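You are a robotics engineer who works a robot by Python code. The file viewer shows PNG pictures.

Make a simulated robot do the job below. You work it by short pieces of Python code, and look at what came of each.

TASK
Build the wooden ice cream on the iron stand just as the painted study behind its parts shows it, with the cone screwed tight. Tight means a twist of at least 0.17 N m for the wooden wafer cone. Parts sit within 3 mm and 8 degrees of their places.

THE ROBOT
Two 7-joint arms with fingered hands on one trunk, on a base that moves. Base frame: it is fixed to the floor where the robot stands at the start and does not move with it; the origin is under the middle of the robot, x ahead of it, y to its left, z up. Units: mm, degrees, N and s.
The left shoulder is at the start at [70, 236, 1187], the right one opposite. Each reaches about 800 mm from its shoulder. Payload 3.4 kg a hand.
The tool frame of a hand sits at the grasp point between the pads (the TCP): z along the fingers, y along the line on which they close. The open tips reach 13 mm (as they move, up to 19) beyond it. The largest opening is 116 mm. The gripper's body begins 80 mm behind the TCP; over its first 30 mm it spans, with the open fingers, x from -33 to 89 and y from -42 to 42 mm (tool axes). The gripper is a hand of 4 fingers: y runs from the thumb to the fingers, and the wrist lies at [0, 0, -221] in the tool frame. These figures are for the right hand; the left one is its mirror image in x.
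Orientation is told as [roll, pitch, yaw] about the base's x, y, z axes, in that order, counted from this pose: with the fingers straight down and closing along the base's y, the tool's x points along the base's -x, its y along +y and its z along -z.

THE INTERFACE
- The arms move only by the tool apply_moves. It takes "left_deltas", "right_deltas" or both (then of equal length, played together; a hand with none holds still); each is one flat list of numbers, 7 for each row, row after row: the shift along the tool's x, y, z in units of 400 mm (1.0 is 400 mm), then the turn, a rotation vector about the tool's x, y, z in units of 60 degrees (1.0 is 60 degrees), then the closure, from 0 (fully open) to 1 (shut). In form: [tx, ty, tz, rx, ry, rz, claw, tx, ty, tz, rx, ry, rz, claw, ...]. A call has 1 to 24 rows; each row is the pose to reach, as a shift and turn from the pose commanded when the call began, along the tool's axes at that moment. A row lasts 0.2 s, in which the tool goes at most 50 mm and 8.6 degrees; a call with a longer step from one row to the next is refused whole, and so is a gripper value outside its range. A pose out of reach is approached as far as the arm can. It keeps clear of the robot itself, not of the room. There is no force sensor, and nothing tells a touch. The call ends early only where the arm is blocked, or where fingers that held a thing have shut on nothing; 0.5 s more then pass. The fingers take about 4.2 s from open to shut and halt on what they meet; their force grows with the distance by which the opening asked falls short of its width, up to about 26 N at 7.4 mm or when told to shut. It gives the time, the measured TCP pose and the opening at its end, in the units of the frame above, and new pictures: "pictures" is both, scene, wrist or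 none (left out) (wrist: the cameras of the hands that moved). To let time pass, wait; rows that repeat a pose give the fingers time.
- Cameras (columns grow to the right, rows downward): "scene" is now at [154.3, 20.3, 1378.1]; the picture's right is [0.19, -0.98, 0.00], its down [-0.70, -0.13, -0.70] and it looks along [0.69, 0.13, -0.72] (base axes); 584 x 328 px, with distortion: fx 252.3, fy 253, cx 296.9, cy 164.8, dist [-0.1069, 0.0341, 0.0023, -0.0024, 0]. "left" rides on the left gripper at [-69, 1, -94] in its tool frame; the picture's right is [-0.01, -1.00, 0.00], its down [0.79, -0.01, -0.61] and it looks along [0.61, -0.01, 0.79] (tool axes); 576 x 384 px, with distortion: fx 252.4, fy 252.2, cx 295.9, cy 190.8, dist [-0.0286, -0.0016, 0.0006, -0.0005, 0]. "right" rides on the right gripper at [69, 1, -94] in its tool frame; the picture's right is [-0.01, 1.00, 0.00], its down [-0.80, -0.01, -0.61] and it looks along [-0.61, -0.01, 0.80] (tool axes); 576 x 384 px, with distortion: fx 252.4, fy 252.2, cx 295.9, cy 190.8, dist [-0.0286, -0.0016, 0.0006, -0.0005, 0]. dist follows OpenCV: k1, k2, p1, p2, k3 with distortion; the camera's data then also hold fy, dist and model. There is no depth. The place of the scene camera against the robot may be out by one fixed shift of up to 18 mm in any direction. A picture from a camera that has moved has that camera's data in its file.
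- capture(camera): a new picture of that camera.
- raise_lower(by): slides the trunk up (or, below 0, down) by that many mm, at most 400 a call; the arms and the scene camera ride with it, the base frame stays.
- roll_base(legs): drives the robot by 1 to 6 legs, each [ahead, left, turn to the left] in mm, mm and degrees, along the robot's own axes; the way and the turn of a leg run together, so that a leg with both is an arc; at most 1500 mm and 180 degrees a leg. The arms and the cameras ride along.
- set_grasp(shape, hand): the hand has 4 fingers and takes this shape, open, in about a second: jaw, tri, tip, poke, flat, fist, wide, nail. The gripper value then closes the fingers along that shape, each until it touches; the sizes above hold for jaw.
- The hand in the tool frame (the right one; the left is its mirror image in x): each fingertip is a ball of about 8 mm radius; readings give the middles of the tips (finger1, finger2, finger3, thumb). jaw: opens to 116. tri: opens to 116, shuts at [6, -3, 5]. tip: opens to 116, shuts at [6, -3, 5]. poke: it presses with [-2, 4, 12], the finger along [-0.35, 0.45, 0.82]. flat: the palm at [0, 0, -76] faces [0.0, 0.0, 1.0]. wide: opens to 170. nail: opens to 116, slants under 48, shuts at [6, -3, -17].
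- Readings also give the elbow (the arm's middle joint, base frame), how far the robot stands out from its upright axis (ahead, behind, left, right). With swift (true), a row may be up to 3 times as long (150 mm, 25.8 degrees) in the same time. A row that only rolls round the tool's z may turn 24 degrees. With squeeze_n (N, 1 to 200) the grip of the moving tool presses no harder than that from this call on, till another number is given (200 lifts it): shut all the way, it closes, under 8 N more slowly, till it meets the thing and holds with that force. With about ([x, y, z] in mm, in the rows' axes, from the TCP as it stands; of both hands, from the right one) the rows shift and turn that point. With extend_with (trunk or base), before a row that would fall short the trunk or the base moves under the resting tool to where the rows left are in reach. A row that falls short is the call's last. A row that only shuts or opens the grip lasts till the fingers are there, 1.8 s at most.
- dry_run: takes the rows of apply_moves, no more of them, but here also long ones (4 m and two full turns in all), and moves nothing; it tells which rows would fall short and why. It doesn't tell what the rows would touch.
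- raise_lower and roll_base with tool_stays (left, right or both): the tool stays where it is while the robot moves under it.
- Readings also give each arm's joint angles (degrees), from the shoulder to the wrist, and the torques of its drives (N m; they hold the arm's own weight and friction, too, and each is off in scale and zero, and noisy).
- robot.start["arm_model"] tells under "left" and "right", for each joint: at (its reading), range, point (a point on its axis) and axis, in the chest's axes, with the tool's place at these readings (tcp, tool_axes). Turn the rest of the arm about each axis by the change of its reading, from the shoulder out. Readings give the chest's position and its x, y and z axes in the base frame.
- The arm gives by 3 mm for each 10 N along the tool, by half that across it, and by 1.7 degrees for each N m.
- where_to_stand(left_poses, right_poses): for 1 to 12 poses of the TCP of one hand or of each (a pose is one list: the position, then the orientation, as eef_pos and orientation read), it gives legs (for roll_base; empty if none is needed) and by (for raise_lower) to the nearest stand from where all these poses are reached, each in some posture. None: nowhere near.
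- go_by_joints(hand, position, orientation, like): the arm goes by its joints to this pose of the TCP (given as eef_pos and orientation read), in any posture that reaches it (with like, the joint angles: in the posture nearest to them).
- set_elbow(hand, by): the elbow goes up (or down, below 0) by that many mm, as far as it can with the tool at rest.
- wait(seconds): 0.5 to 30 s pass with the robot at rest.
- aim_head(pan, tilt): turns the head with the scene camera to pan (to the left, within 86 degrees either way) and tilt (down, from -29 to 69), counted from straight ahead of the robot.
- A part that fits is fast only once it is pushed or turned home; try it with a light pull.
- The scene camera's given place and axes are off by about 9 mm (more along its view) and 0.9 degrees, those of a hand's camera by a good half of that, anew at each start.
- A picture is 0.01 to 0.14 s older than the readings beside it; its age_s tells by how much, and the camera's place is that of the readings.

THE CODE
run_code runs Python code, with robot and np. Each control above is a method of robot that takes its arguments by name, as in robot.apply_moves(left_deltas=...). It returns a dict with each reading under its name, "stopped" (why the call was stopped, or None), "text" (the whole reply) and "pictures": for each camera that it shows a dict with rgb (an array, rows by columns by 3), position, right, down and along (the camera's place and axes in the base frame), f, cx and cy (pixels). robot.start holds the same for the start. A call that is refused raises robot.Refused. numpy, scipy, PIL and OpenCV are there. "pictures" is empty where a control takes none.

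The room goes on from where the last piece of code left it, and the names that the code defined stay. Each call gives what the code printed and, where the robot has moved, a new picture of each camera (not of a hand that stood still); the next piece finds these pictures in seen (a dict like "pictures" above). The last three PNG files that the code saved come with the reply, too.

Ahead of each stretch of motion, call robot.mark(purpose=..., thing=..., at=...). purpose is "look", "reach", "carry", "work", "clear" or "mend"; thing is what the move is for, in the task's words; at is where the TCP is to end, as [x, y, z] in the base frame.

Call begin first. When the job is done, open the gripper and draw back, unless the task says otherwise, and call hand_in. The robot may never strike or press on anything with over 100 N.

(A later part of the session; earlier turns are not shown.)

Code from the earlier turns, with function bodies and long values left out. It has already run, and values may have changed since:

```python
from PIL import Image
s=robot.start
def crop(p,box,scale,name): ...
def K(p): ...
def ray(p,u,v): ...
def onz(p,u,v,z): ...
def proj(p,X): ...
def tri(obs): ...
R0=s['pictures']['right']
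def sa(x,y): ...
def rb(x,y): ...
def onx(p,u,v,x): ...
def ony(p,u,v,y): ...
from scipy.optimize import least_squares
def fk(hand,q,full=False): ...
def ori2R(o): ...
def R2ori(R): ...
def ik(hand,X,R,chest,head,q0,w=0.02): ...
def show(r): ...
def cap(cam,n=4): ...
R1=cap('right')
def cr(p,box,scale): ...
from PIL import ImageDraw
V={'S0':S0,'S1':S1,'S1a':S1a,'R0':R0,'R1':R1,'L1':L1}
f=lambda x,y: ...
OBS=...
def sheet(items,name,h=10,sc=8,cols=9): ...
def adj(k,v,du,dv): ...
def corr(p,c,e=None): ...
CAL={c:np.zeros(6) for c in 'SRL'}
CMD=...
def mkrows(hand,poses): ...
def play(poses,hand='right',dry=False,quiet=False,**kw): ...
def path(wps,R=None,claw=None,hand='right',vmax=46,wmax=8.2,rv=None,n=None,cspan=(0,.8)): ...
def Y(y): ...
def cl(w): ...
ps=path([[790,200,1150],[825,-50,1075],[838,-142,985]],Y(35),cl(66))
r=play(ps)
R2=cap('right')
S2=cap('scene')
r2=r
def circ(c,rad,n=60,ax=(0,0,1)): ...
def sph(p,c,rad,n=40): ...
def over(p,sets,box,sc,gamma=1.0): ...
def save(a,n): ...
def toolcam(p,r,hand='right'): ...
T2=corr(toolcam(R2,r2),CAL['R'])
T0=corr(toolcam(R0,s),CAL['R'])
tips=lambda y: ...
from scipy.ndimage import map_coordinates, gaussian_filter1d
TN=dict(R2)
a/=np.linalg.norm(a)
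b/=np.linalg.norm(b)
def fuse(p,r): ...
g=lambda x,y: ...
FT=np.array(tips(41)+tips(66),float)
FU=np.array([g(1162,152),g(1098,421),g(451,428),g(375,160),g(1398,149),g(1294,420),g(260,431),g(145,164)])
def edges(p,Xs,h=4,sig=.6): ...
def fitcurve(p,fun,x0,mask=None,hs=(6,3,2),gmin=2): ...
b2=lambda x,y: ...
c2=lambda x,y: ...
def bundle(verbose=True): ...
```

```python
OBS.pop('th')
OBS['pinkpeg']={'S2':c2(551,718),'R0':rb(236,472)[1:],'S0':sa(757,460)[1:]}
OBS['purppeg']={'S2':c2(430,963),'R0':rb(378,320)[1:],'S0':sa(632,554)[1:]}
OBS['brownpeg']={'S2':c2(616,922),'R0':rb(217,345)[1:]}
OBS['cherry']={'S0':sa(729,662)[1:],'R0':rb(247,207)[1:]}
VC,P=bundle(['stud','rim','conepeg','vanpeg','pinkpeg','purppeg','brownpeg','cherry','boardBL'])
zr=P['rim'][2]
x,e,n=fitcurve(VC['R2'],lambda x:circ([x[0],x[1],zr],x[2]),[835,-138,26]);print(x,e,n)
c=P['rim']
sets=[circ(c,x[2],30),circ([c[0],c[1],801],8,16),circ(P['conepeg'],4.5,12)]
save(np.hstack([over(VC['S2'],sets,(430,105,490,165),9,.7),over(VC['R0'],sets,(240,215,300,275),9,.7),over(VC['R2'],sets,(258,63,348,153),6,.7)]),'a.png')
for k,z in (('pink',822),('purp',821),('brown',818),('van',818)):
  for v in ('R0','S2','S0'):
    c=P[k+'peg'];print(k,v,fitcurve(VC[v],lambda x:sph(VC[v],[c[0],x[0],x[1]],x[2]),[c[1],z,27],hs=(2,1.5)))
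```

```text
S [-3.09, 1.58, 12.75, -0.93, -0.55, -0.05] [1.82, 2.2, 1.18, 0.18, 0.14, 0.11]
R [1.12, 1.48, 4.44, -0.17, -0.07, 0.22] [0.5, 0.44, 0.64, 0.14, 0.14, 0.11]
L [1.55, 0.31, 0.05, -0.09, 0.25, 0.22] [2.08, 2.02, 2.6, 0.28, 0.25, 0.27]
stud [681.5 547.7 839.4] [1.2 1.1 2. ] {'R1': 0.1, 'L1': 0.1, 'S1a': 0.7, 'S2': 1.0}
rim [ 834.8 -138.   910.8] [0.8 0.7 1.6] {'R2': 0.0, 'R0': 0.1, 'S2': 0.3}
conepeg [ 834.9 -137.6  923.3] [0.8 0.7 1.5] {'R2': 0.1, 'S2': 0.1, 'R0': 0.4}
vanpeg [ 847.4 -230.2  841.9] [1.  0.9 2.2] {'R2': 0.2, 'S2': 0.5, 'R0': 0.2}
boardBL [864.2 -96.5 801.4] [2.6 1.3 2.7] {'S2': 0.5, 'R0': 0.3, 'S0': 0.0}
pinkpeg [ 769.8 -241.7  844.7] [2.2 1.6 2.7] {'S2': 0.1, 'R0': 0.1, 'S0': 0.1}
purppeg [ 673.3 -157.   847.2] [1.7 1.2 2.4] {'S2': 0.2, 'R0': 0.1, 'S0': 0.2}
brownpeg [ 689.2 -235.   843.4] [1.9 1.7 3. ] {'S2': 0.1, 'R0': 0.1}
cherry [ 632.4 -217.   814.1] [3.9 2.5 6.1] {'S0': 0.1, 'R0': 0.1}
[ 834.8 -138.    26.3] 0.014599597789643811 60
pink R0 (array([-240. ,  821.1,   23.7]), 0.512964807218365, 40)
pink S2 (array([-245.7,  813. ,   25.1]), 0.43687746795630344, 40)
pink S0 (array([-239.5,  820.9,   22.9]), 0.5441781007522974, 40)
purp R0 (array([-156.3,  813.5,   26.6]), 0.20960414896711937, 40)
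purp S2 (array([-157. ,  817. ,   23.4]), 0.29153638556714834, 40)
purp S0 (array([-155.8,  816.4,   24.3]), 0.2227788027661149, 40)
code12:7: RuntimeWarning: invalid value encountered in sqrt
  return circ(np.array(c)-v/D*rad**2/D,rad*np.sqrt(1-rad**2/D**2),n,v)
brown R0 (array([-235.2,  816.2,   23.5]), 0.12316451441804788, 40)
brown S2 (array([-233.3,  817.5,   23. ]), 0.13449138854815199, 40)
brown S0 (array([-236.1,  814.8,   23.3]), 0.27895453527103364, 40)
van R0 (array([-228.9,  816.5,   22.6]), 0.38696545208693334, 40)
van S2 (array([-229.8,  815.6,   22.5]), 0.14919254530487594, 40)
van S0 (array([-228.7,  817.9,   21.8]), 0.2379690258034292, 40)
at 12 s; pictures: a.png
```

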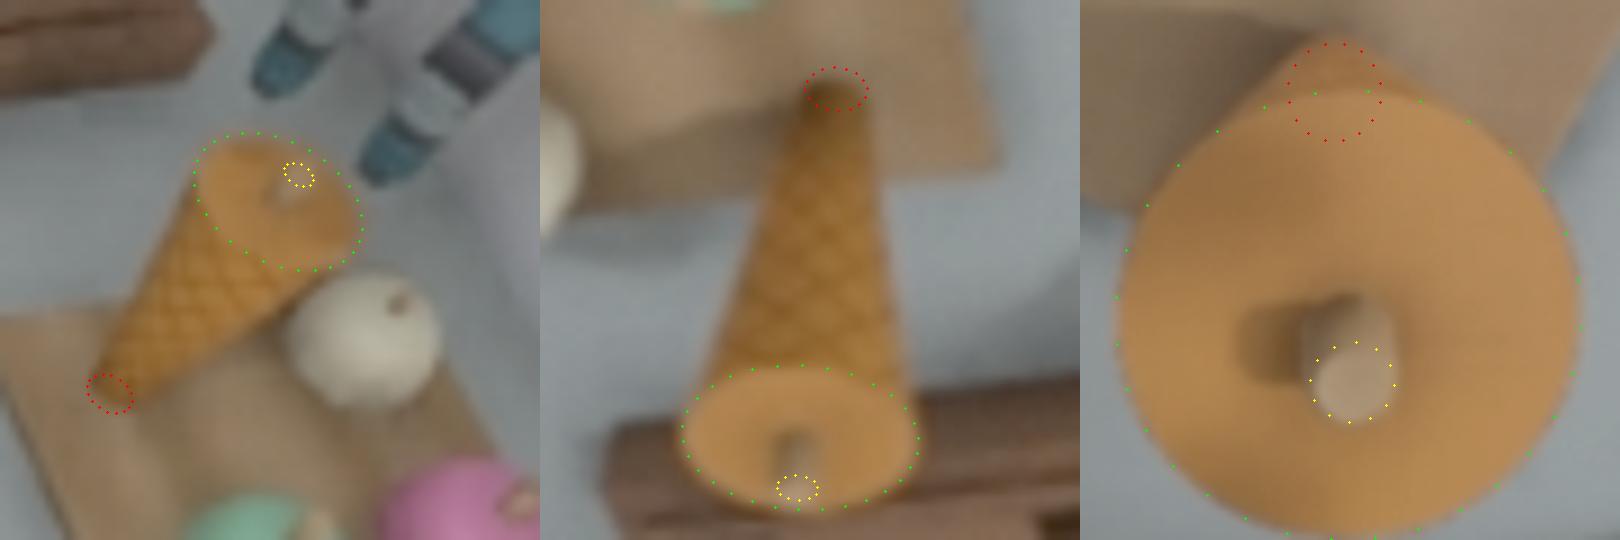

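```python
robot.mark(purpose='reach',thing='wooden wafer cone',at=[834.8,-138,904])
ps=path([[835.2,-138.3,945],[834.8,-137.8,904]],None,cl(54),vmax=30)
ps.append((ps[-1][0],ps[-1][1],1.0))
r=play(ps,squeeze_n=14);print(r['right_fingertips'])
R3=fuse(cap('right'),r);r3=r
crop(R3,(0,0,576,384),2.5,'a.png')
```

```text
t 14.4 pos [834.7, -138.9, 905.6] err [-0.1 -1.1  1.6] ori [0.1, 0.0, 35.1] cmd [ 0.  0. 35.] w 29.1 
  q [80.6, 100.1, -111.8, 82.1, 96.7, -59.3, -117.7] tau [4.26, 2.45, 7.93, -1.25, 0.04, -0.01, -0.02]
[[18.8, 22.2, 4.1], [-18.7, 23.1, 4.6], [-19.5, -21.7, 4.0], [19.3, -21.2, 4.3]]
at 14 s; pictures: scene, right, a.png
```

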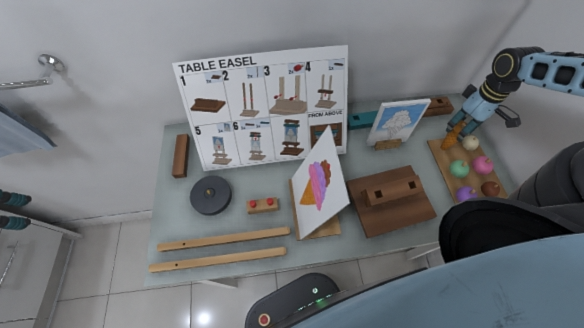

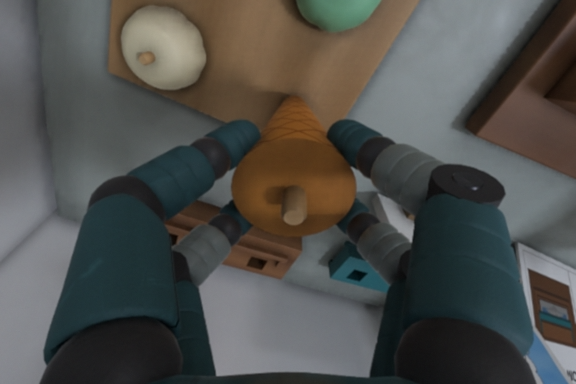

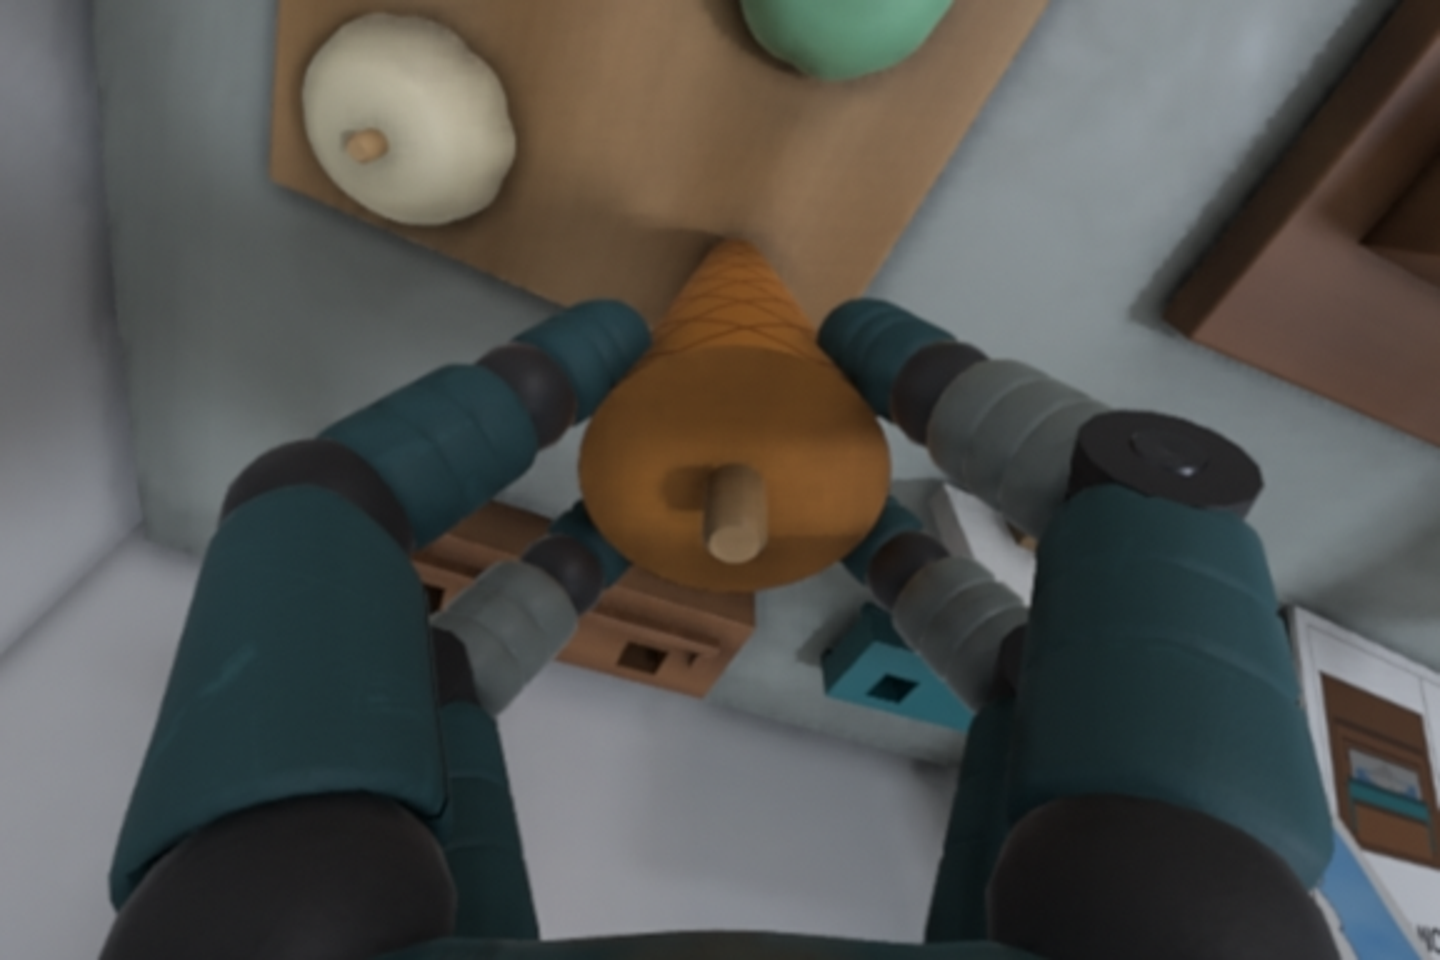

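```python
def TC(p):
    q=dict(TN);q['rgb']=p['rgb'];return corr(q,CAL['R'])
V['R3']=R3
OBS['vanpeg']['R3']=f(362,147);OBS['bh1']['R3']=f(642,659);OBS['th']={'R2':f(876,564),'R3':f(891,689)}
OBS['boardBR']={'R2':b2(76,297),'R3':f(272,179)}
VC,P=bundle(['stud','rim','conepeg','vanpeg','bh1','th','boardBR'])
T=TC(R3)
print(fitcurve(T,lambda x:circ(x[:3],26.3),[0,0,-6]))
print(fitcurve(T,lambda x:circ(x[:3],26.3,ax=(x[3]/57.3,x[4]/57.3,1)),[0,0,-6,0,0]))
x,e,n=fitcurve(T,lambda x:circ(x[:3],26.3),[0,0,-6])
save(over(T,[circ(x,26.3),circ(x+[0,0,109],8.5,30),circ(x+[0,0,-14],4.5,20)],(210,80,380,250),6,.7),'a.png')
sheet([(k+' '+v,V[v],uv) for k in ['vanpeg','bh1','th','boardBR'] for v,uv in OBS[k].items()],'b.png')
```

```text
S [-3.58, 1.58, 12.75, -0.88, -0.5, -0.09] [1.81, 2.2, 1.18, 0.18, 0.14, 0.1]
R [1.19, 1.21, 4.4, -0.29, -0.1, 0.17] [0.47, 0.42, 0.64, 0.12, 0.12, 0.1]
L [1.57, 0.09, -0.3, -0.05, 0.26, 0.22] [2.08, 2.01, 2.6, 0.28, 0.25, 0.27]
stud [682.2 547.7 839.2] [1.1 1.1 2. ] {'R1': 0.1, 'L1': 0.1, 'S1a': 0.7, 'S2': 1.1}
rim [ 835.  -137.9  911.9] [0.8 0.6 1.4] {'R2': 0.0, 'R0': 0.1, 'S2': 0.2}
conepeg [ 835.1 -137.6  924.4] [0.8 0.6 1.4] {'R2': 0.1, 'S2': 0.0, 'R0': 0.4}
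vanpeg [ 847.7 -229.7  843.5] [0.9 0.8 1.9] {'R2': 0.1, 'S2': 0.4, 'R0': 0.1, 'R3': 0.2}
bh1 [995.2 -79.8 826.6] [2.2 1.2 2.2] {'R2': 0.3, 'R0': 0.5, 'R3': 0.4}
th [951.5  28.5 825.8] [2.6 3.1 3.1] {'R2': 0.3, 'R3': 0.2}
boardBR [ 886.8 -262.5  806.3] [1.7 1.4 3.2] {'R2': 0.3, 'R3': 0.2}
(array([-0.8,  0.4, -7.7]), 0.22912663290930263, 60)
(array([-0.8,  0.5, -7.9,  0.5, -0.2]), 0.12499206105696316, 60)
at 14 s; pictures: a.png, b.png
```

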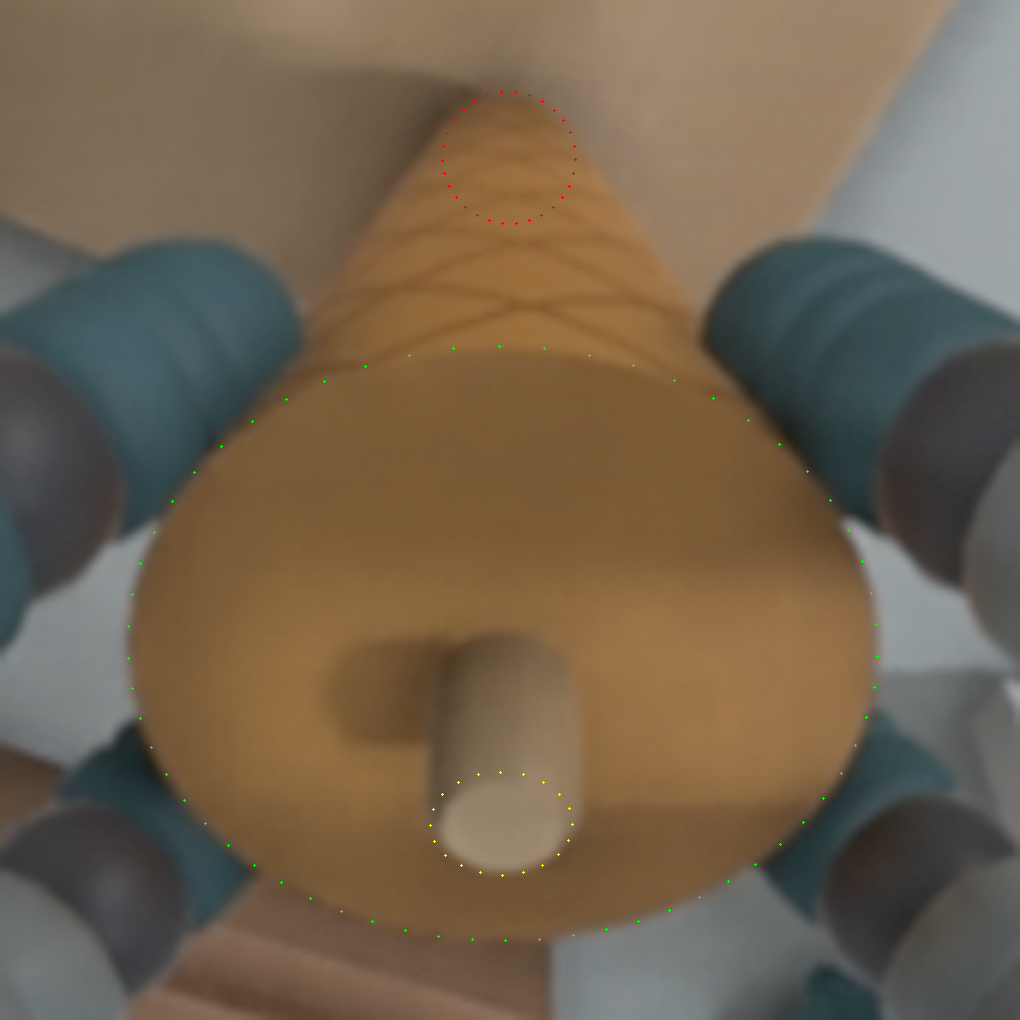

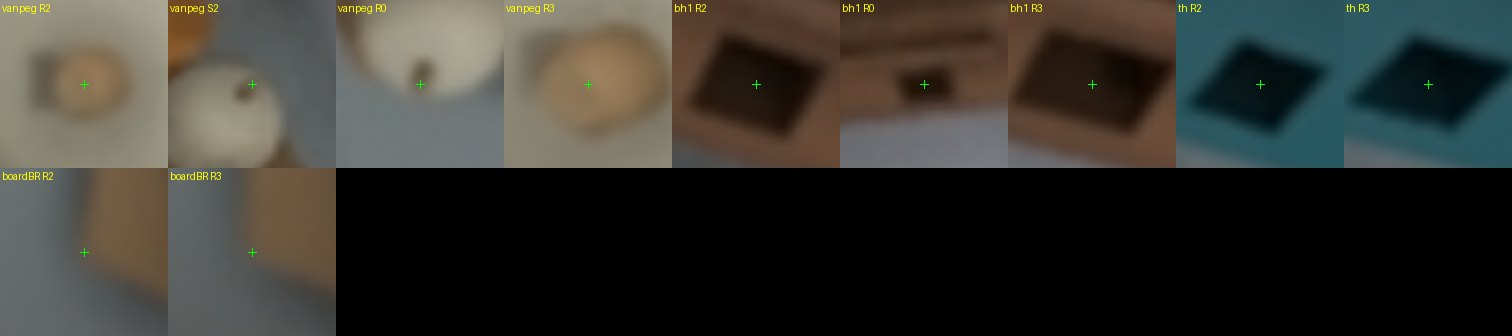

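```python
ps=path([[834.8,-137.8,960],[815,-65,1110],[770,230,1185],[705,460,1100],[684,536,1000]],Y(150),None,vmax=48)
print(len(ps));print(np.array([p[0] for p in ps]));d=play(ps[:24],dry=True)
```

```text
22
[[ 834.8 -137.8  919.4]
 [ 834.8 -137.8  950.2]
 [ 833.3 -132.8  996. ]
 [ 828.6 -117.  1039.2]
 [ 822.3  -94.1 1078.8]
 [ 814.5  -62.8 1111.5]
 [ 807.3  -22.5 1133. ]
 [ 801.2   20.3 1149.2]
 [ 795.3   64.4 1162. ]
 [ 789.4  109.1 1172. ]
 [ 782.9  154.3 1179.5]
 [ 775.6  199.8 1184. ]
 [ 766.8  245.1 1184.5]
 [ 755.8  289.5 1177.9]
 [ 743.7  332.4 1165.5]
 [ 731.2  373.7 1148.9]
 [ 718.8  413.5 1128.9]
 [ 707.3  451.7 1105.6]
 [ 697.8  486.  1076.3]
 [ 690.3  513.1 1039.7]
 [ 686.   528.7 1013.4]
 [ 684.   536.  1000. ]]
every row is in reach
right fingertips at the last pose, as now bent (base frame): [[689.0, 506.0, 997.0], [655.0, 524.0, 997.0], [678.0, 563.0, 997.0], [710.0, 543.0, 997.0]]
at 14 s; pictures: scene
```

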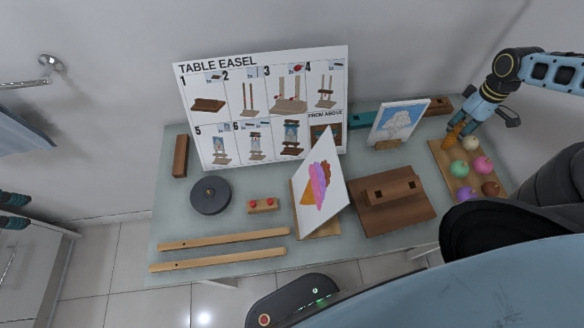

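```python
robot.mark(purpose='carry',thing='wooden wafer cone',at=[682,548,940])
ps=[(CMD['right'][0]+[0,0,5],CMD['right'][1],1.0)]+ps
r=play(ps);print(r['right_fingertips'],r['right_elbow'])
R4=fuse(cap('right'),r);r4=r;S4=cap('scene');L4=cap('left')
crop(R4,(0,0,576,384),2.5,'a.png');crop(S4,(130,90,270,230),6,'b.png');crop(L4,(430,0,576,100),6,'c.png')
```

```text
t 20.6 pos [683.8, 534.0, 1000.2] err [-0.2 -2.   0.2] ori [-0.1, 0.1, 150.0] cmd [  0.   0. 150.] w 29.2 
  q [83.5, 7.2, -93.6, 79.4, 84.2, -84.4, -139.8] tau [18.39, -0.58, 9.33, 0.57, 0.14, -0.03, -0.01]
[[18.8, 22.2, 4.1], [-18.7, 23.1, 4.6], [-19.5, -21.7, 4.0], [19.3, -21.2, 4.3]] [706.3, 229.2, 1252.1]
at 21 s; pictures: scene, right, a.png, b.png, c.png
```

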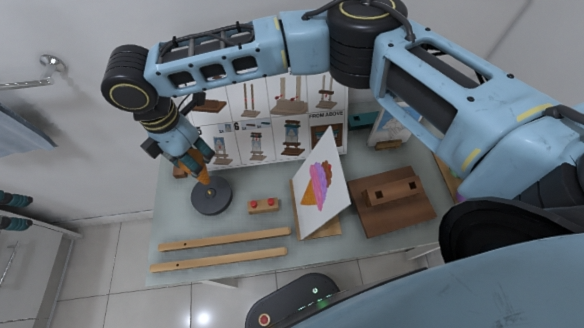

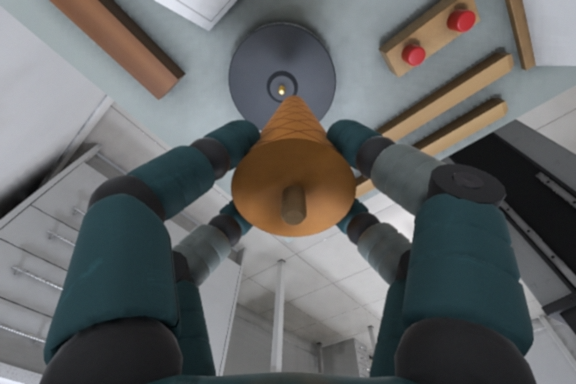

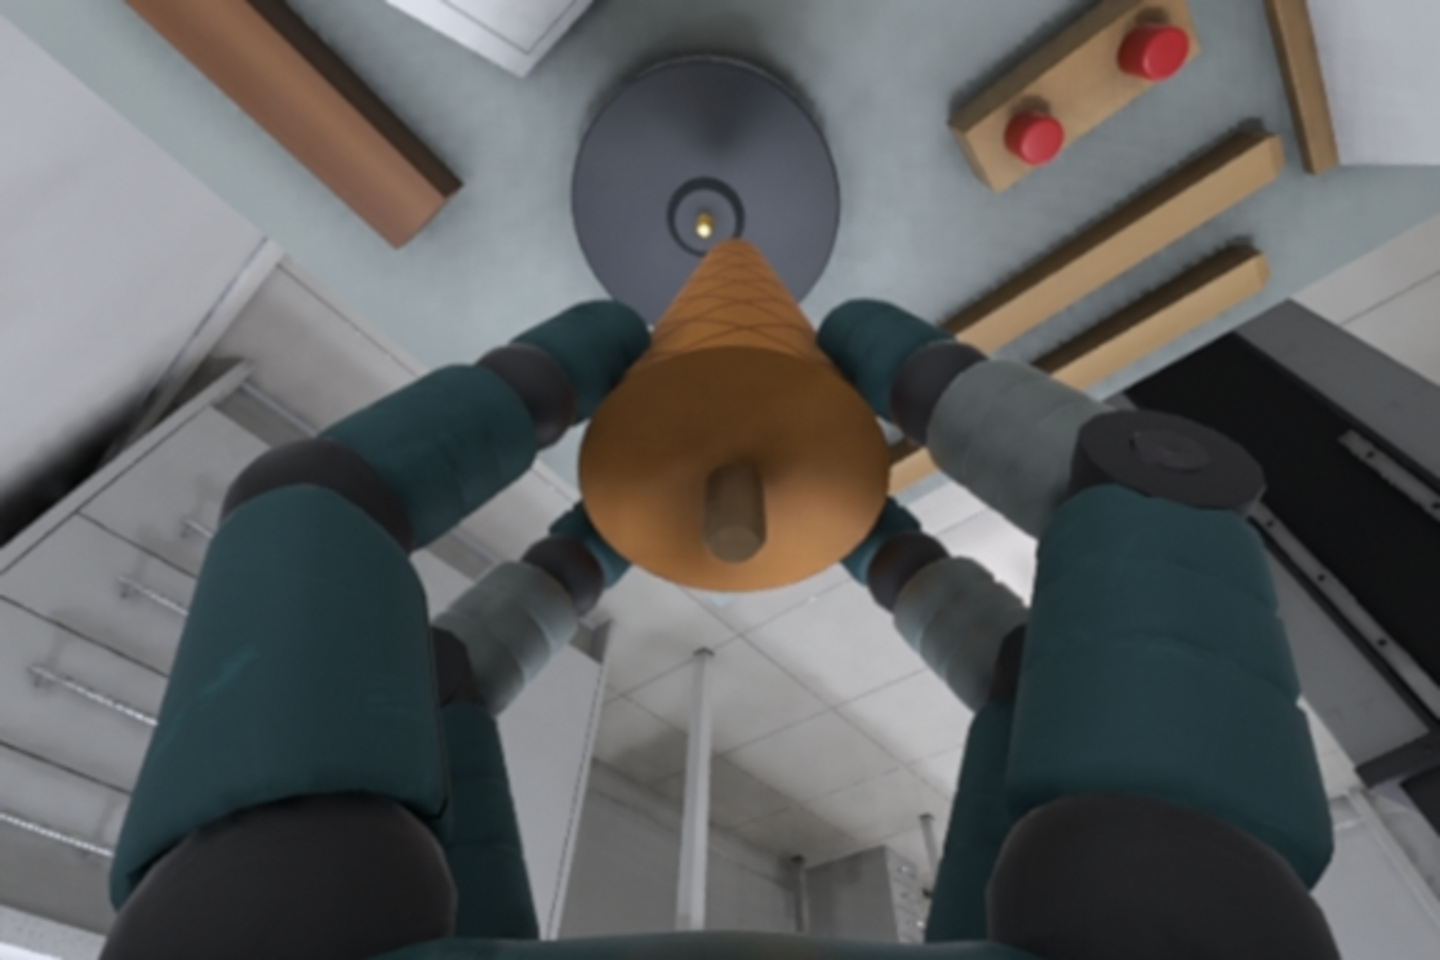

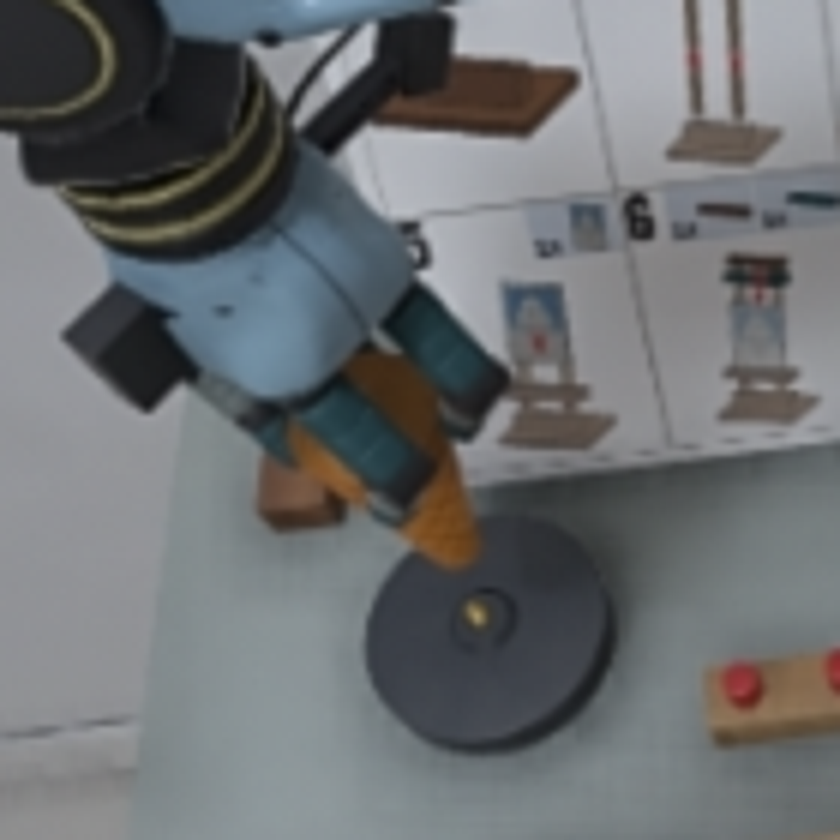

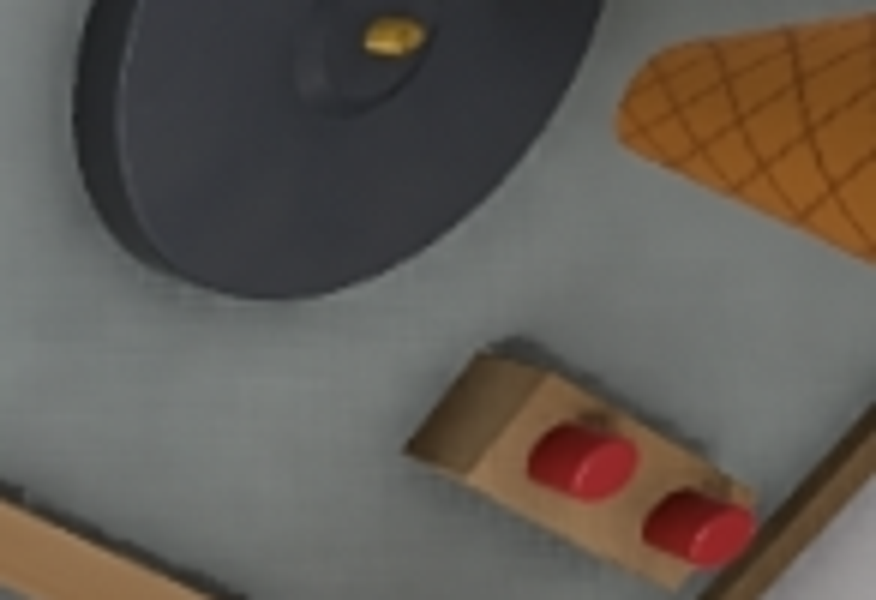

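```python
V['R4']=R4
OBS['k1']['R4']=f(1041,143);OBS['k2']['R4']=f(1163,55);OBS['iBL']['R4']=f(521,77)
OBS['stud']['R4']=f(704,229)
OBS['disc']={}
for v in ('R4','R1','S2','S1a','L1'):
    p=corr(V[v],CAL[v[0]])
    x,e,n=fitcurve(p,lambda x:circ([x[0],x[1],816],x[2],90),[682,547,56],hs=(3,2,1));print(v,x,e,n)
OBS.pop('disc')
VC,P=bundle(['stud','k1','k2','iBL','rim'])
c=P['stud']
sets=[circ([c[0],c[1],816],56,60),circ([c[0],c[1],829],15,30),circ(c,2,8),circ([c[0],c[1],798],56,60)]
save(np.hstack([over(VC['R4'],sets,(222,15,342,135),6,.6),over(VC['L1'],sets,(436,0,536,100),7.2,.6)]),'a.png')
save(np.hstack([over(VC['R4'],[],(262,65,312,115),14,.6),over(VC['L1'],[],(470,0,520,50),14,.6)]),'b.png')
sheet([(k+' '+v,V[v],uv) for k in ['stud','k1','k2','iBL'] for v,uv in OBS[k].items()],'c.png')
```

```text
R4 [684.2 549.5  56.5] 0.42414091365979645 88
R1 [684.3 547.9  57.3] 0.2692946563077835 90
S2 [684.3 547.   58.8] 0.4934065277360874 90
S1a [679.  546.6  57.6] 0.3247653005543066 90
L1 [683.4 543.7  55.4] 0.02299311542631598 47
S [-4.42, 1.27, 12.93, -0.86, -0.47, -0.08] [1.63, 2.16, 1.13, 0.18, 0.12, 0.1]
R [1.18, 1.06, 4.7, -0.42, -0.07, 0.22] [0.46, 0.4, 0.61, 0.09, 0.11, 0.09]
L [1.37, -0.38, -0.88, 0.04, 0.21, 0.13] [1.95, 1.95, 2.29, 0.27, 0.24, 0.23]
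stud [683.4 549.  838.4] [0.6 0.6 1.4] {'R1': 0.2, 'L1': 0.1, 'S1a': 0.7, 'S2': 1.1, 'R4': 0.1}
k1 [648.4 427.9 841.5] [0.6 0.6 1.3] {'S1a': 0.1, 'L1': 0.3, 'S0': 0.4, 'S2': 0.2, 'R4': 0.2}
k2 [654.7 384.  841.5] [0.6 0.6 1.3] {'S1a': 0.5, 'L1': 0.1, 'S0': 0.5, 'S2': 0.3, 'R4': 0.1}
iBL [761.7 586.  802.6] [0.7 1.  2.5] {'S1a': 0.4, 'R1': 0.5, 'S0': 0.5, 'S2': 0.8, 'R4': 0.2}
rim [ 835.2 -137.7  912. ] [0.8 0.6 1.3] {'R2': 0.0, 'R0': 0.1, 'S2': 0.2}
at 21 s; pictures: a.png, b.png, c.png
```

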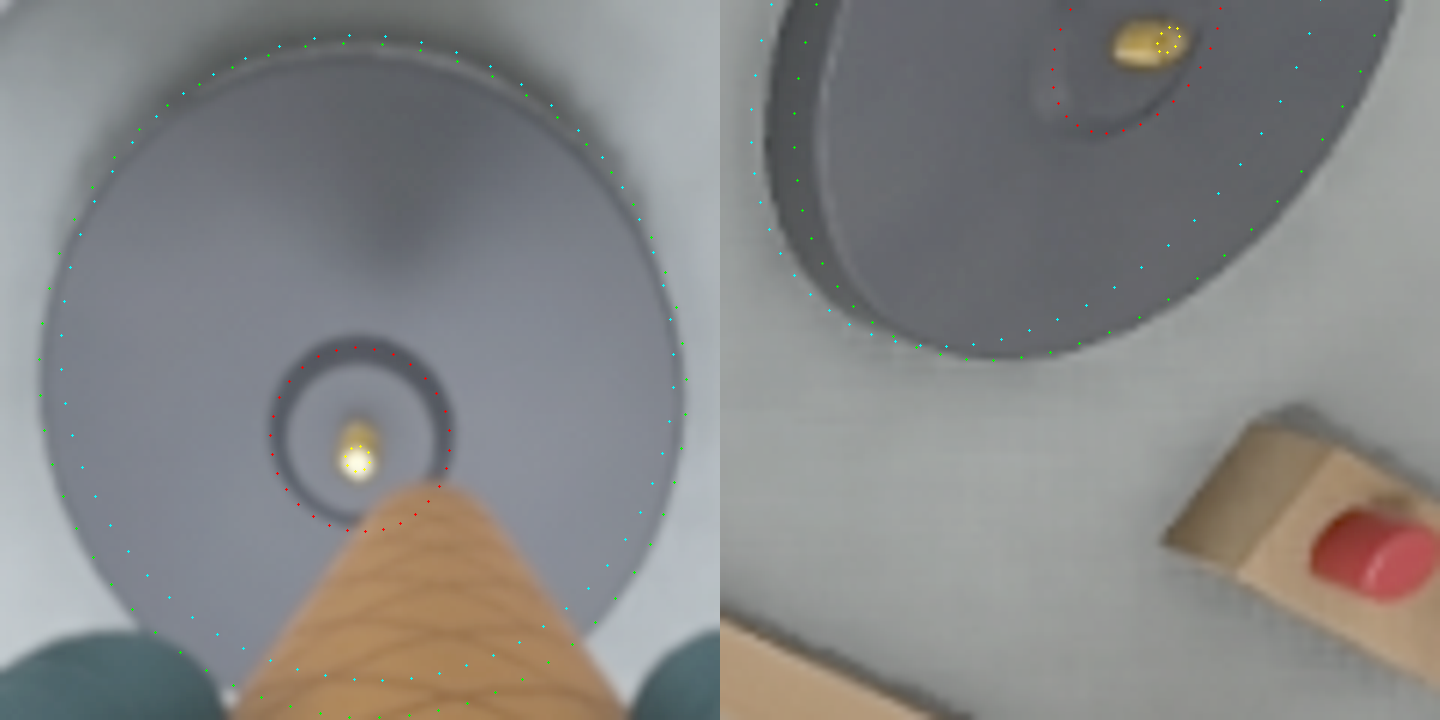

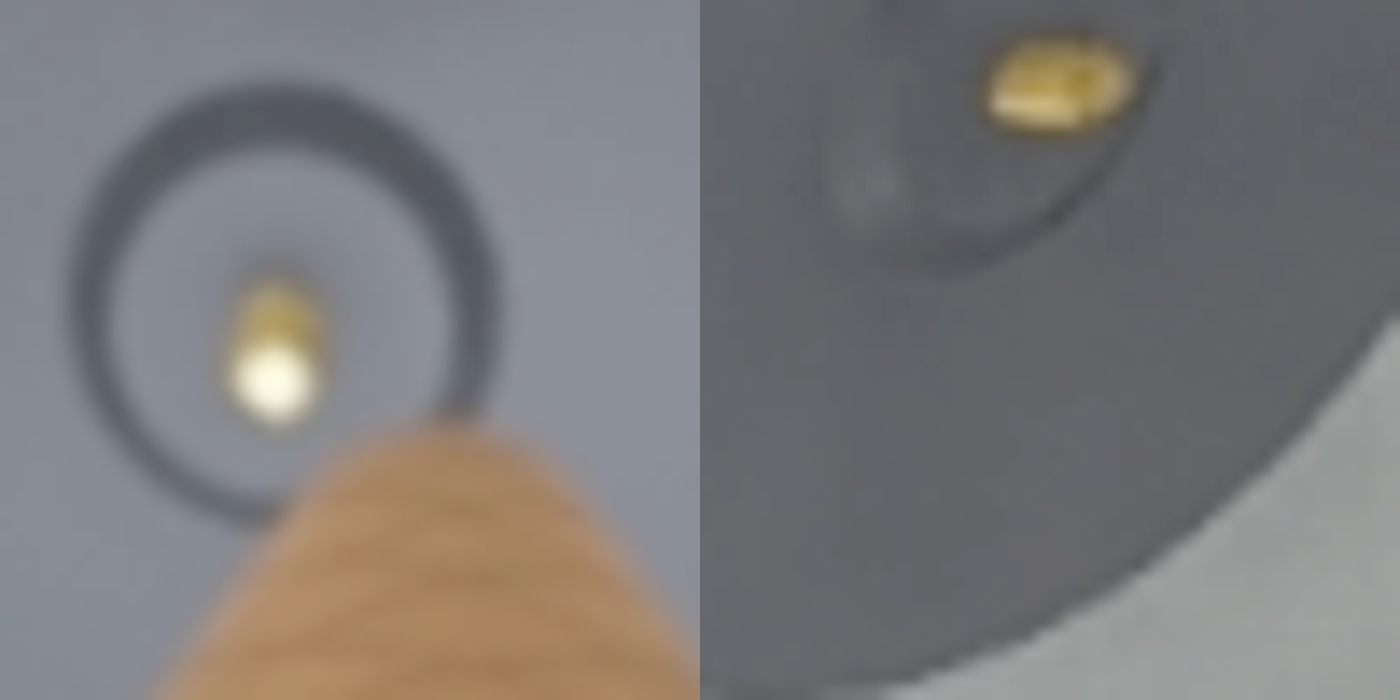

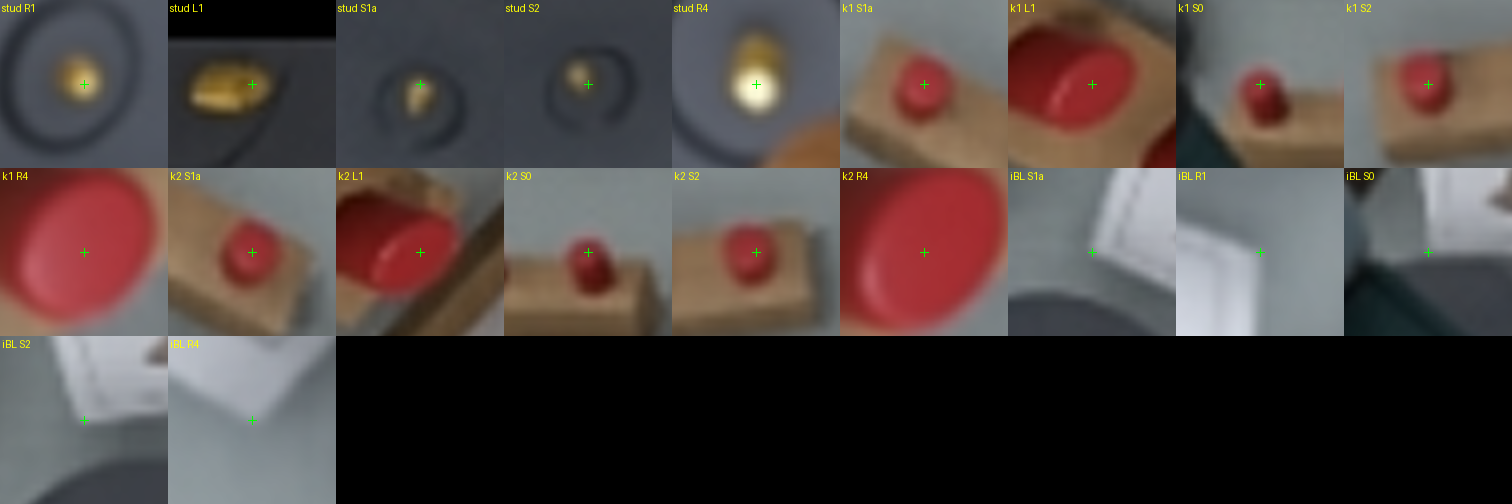

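```python
adj('stud','S2',-1.3,-1.3);adj('stud','R4',-.1,.3);adj('stud','L1',.4,0);adj('stud','S1a',0,.5)
VC,P=bundle(['stud'])
def withimg(c,p): q=dict(c);q['rgb']=p['rgb'];return q
cL=withimg(VC['L1'],L4);cS=withimg(VC['S2'],S4);cR=VC['R4']
def conesil(p,top,bot,r1,r0,fr=(0.03,.55)):
    ax=top-bot;L=np.linalg.norm(ax);ax=ax/L
    apex=bot-ax*L*r0/(r1-r0);v=p['position']-apex;h=v@ax;u=v-h*ax;d=np.linalg.norm(u);u/=d;w=np.cross(ax,u)
    ph=np.arccos(np.clip(h*(r1-r0)/L/d,-1,1));D=lambda a:np.cos(a)*u+np.sin(a)*w
    ts=np.linspace(fr[1],fr[0],16)
    return np.array([bot+ax*L*t+(r0+(r1-r0)*t)*D(-ph) for t in ts]+[bot+r0*D(a) for a in np.linspace(-ph,ph,9)]+[bot+ax*L*t+(r0+(r1-r0)*t)*D(ph) for t in ts[::-1]])
def multifit(items,x0,hs=(4,2,1.5),prior=None):
    x=np.array(x0,float)
    for h in hs:
        E=[]
        for p,fun,op in items:
            e,n,G=edges(p,fun(x),h);m=(G>2)&(e[:,1]>2)
            if op: m[0]=m[-1]=False
            E.append((e,n,m))
        def fn(x): return np.concatenate([((proj(p,fun(x))-e)*n).sum(1)[m] for (p,fun,op),(e,n,m) in zip(items,E)]+([prior(x)] if prior else []))
        o=least_squares(fn,x,loss='cauchy',f_scale=.4);x=o.x
    return x,float(np.median(np.abs(o.fun)))
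t4,Rr=R4['tcp'],R4['R']
x0=np.r_[t4+Rr@[-.8,.4,-7.7],t4+Rr@[-.8,.4,102],8.5,26.3]
items=[(cR,lambda x:circ(x[:3],x[7],ax=x[:3]-x[3:6]),0),(cR,lambda x:conesil(cR,x[:3],x[3:6],x[7],x[6]),1),(cL,lambda x:conesil(cL,x[:3],x[3:6],x[7],x[6],(.03,.35)),1),(cS,lambda x:conesil(cS,x[:3],x[3:6],x[7],x[6],(.03,.3)),1)]
x,e=multifit(items,x0);print(x0,x,e,np.linalg.norm(x[:3]-x[3:6]))
print('tool',Rr.T@(x[:3]-t4),Rr.T@(x[3:6]-t4),'tcp',t4)
print('hub',fitcurve(cR,lambda x:circ([x[0],x[1],828],x[2]),[683.4,549,12.5],hs=(1.5,1),mask=lambda e:e[:,1]<93))
print('hub',fitcurve(cR,lambda x:circ([x[0],x[1],821],x[2]),[683.4,549,16],hs=(1.5,1),mask=lambda e:(e[:,1]<93)|(e[:,0]<279)))
save(np.hstack([over(cR,[items[0][1](x),items[1][1](x)],(230,75,360,205),4,.6),over(cL,[items[2][1](x)],(511,0,576,65),8,.6),over(cS,[items[3][1](x)],(185,160,225,200),13,.6)]),'a.png')
xc=x
```

```text
S [-4.75, 1.99, 13.29, -0.82, -0.43, -0.12] [1.61, 2.14, 1.12, 0.17, 0.12, 0.1]
R [1.19, 1.06, 4.68, -0.42, -0.07, 0.22] [0.46, 0.4, 0.61, 0.09, 0.11, 0.09]
L [1.52, -0.37, -1.0, 0.08, 0.16, 0.18] [1.96, 1.95, 2.25, 0.27, 0.23, 0.23]
stud [683.5 549.1 839.6] [0.5 0.6 1.3] {'R1': 0.2, 'L1': 0.1, 'S1a': 0.3, 'S2': 0.2, 'R4': 0.0}
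[ 682.4  534.5 1007.9  682.7  534.7  898.2    8.5   26.3] [ 681.3  534.9 1007.2  682.2  535.3  904.2    9.9   26.6] 0.23782902615993362 102.98348990013918
tool [-1.9  0.7 -7. ] [-1.5  0.  96. ] tcp [ 683.3  534.5 1000.2]
hub (array([683.3, 549. ,  12.2]), 0.007516135396517438, 38)
hub (array([682.7, 549.6,  16.1]), 0.013039994597775413, 46)
at 21 s; pictures: a.png
```

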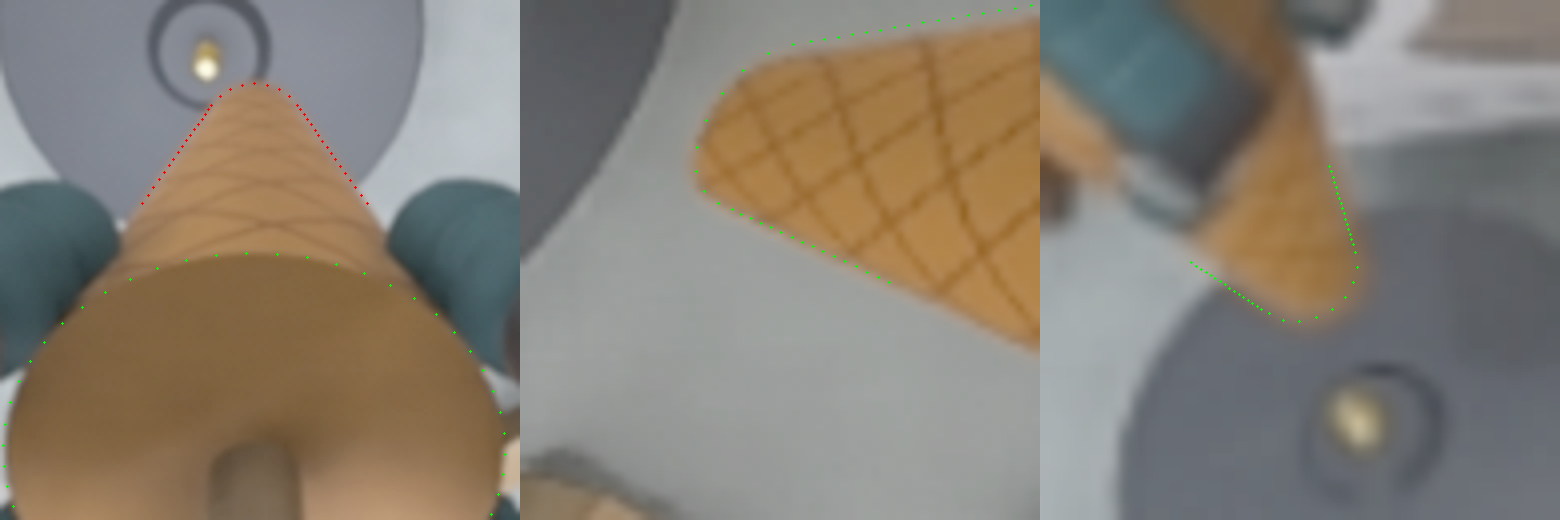

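```python
ps=path([[685,548,965],[685,549.9,941]],Y(172),None,vmax=20)
r=play(ps)
def views(r):
    p=fuse(cap('right'),r);return p,corr(p,CAL['R']),withimg(VC['L1'],cap('left')),withimg(VC['S2'],cap('scene'))
def conefit(p,cR,cL,cS):
    t,Rr=p['tcp'],p['R']
    x0=np.r_[t+Rr@[-.8,.4,-8],t+Rr@[-1,0,96.5],9.9,26.3]
    items=[(cR,lambda x:circ(x[:3],x[7],ax=x[:3]-x[3:6]),0),(cR,lambda x:conesil(cR,x[:3],x[3:6],x[7],x[6]),1),(cL,lambda x:conesil(cL,x[:3],x[3:6],x[7],x[6],(.03,.35)),1),(cS,lambda x:conesil(cS,x[:3],x[3:6],x[7],x[6],(.03,.3)),1)]
    x,e=multifit(items,x0);print(x,e,np.linalg.norm(x[:3]-x[3:6]))
    print('tool',Rr.T@(x[:3]-t),Rr.T@(x[3:6]-t),'tcp',t)
    hub=circ([683.4,549.1,828],12.2,30);hb=circ([683.4,549.1,820],16.1,30)
    save(np.hstack([over(cR,[items[1][1](x),hub,hb],(260,65,325,130),8,.6),over(cL,[items[2][1](x),hub],(475,0,540,65),8,.6),over(cS,[items[3][1](x),hub],(188,168,228,208),13,.6)]),'a.png')
    return x
R5,cR,cL,cS=views(r);r5=r
x=conefit(R5,cR,cL,cS)
print('hub',fitcurve(cR,lambda x:circ([x[0],x[1],820],16.1),[683.4,549],hs=(2,1),mask=lambda e:(e[:,1]<100)))
print('disc',fitcurve(cR,lambda x:circ([x[0],x[1],820],x[2]),[683.4,549,55],hs=(2,1),mask=lambda e:(e[:,1]<115)))
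```

```text
t 22.5 pos [684.5, 548.9, 942.4] err [-0.5 -1.   1.4] ori [0.2, 0.2, 172.2] cmd [  0.   0. 172.] w 29.2 
  q [78.0, 2.1, -97.2, 70.2, 80.7, -79.1, -164.8] tau [18.31, -1.11, 8.66, 0.92, 0.11, 0.04, 0.0]
[682.4 549.1 950.  683.1 549.2 844.8   9.5  26.5] 0.2511281374716078 105.28142932068488
tool [-1.4  0.4 -7.4] [-1.3 -0.2 97.9] tcp [683.9 549.2 942.7]
hub (array([681.9, 550.2]), 0.08491139626078635, 31)
disc (array([682.2, 550.2,  55.8]), 0.10214403898996069, 35)
at 23 s; pictures: scene, right, a.png
```

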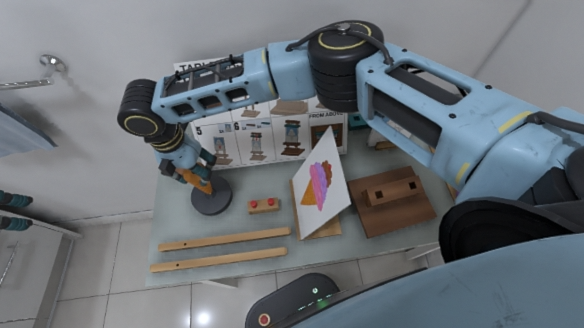

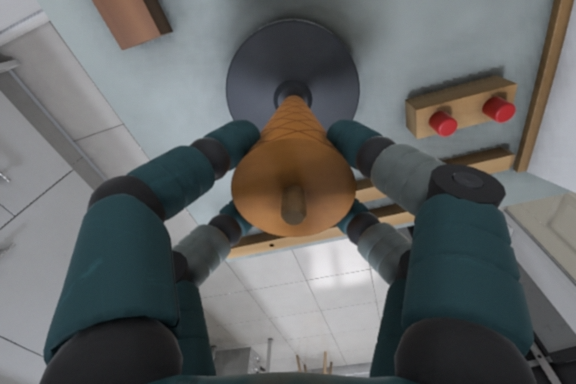

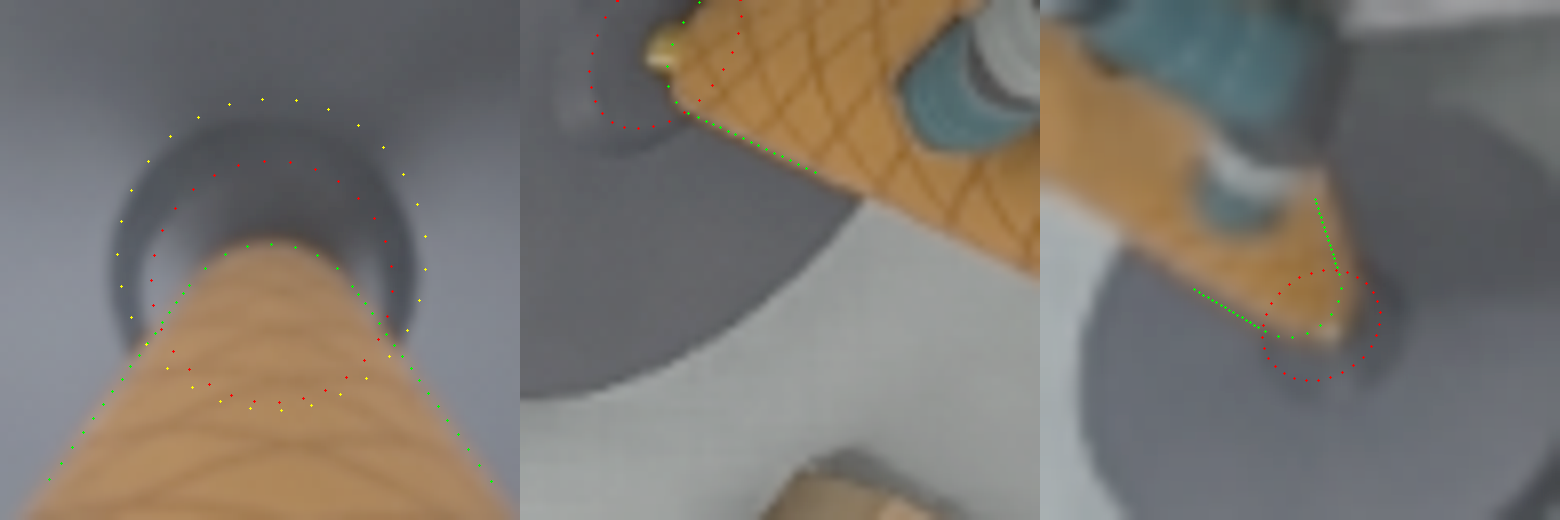

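```python
robot.mark(purpose='carry',thing='wooden wafer cone',at=[685,550.7,930])
ps=path([[685,550.7,938],[685,550.7,930]],None,None,vmax=3.5)
r=play(ps);print(r['right_fingertips'])
R6,cR,cL,cS=views(r);r6=r
x=conefit(R6,cR,cL,cS)
print('hub',fitcurve(cR,lambda x:circ([x[0],x[1],823.5],x[2]),[683.4,549,16],hs=(2,1),mask=lambda e:(e[:,1]<105)))
print('disc',fitcurve(cR,lambda x:circ([x[0],x[1],820],x[2]),[683.4,549,55],hs=(2,1),mask=lambda e:(e[:,1]<115)))
```

```text
t 24.4 pos [684.8, 548.6, 931.0] err [-0.2 -2.1  1. ] ori [0.2, 0.2, 172.2] cmd [  0.   0. 172.] w 29.8 
  q [76.8, 1.6, -97.7, 68.8, 80.0, -78.0, -165.3] tau [19.13, -1.24, 9.08, 0.86, 0.18, -0.08, -0.03]
[[18.8, 22.2, 4.1], [-18.7, 23.1, 4.6], [-19.5, -21.7, 4.0], [19.3, -21.2, 4.3]]
[682.9 549.1 938.4 682.9 549.3 833.8   9.8  26.4] 0.2433690483121866 104.58785641747879
tool [-1.2  0.3 -7.6] [-1.7 -0.2 97. ] tcp [684.1 549.2 930.8]
hub (array([683.3, 549.3,  15.9]), 0.07740144706685571, 25)
disc (array([682.3, 549.6,  55.8]), 0.10791733129230714, 33)
at 24 s; pictures: scene, right, a.png
```

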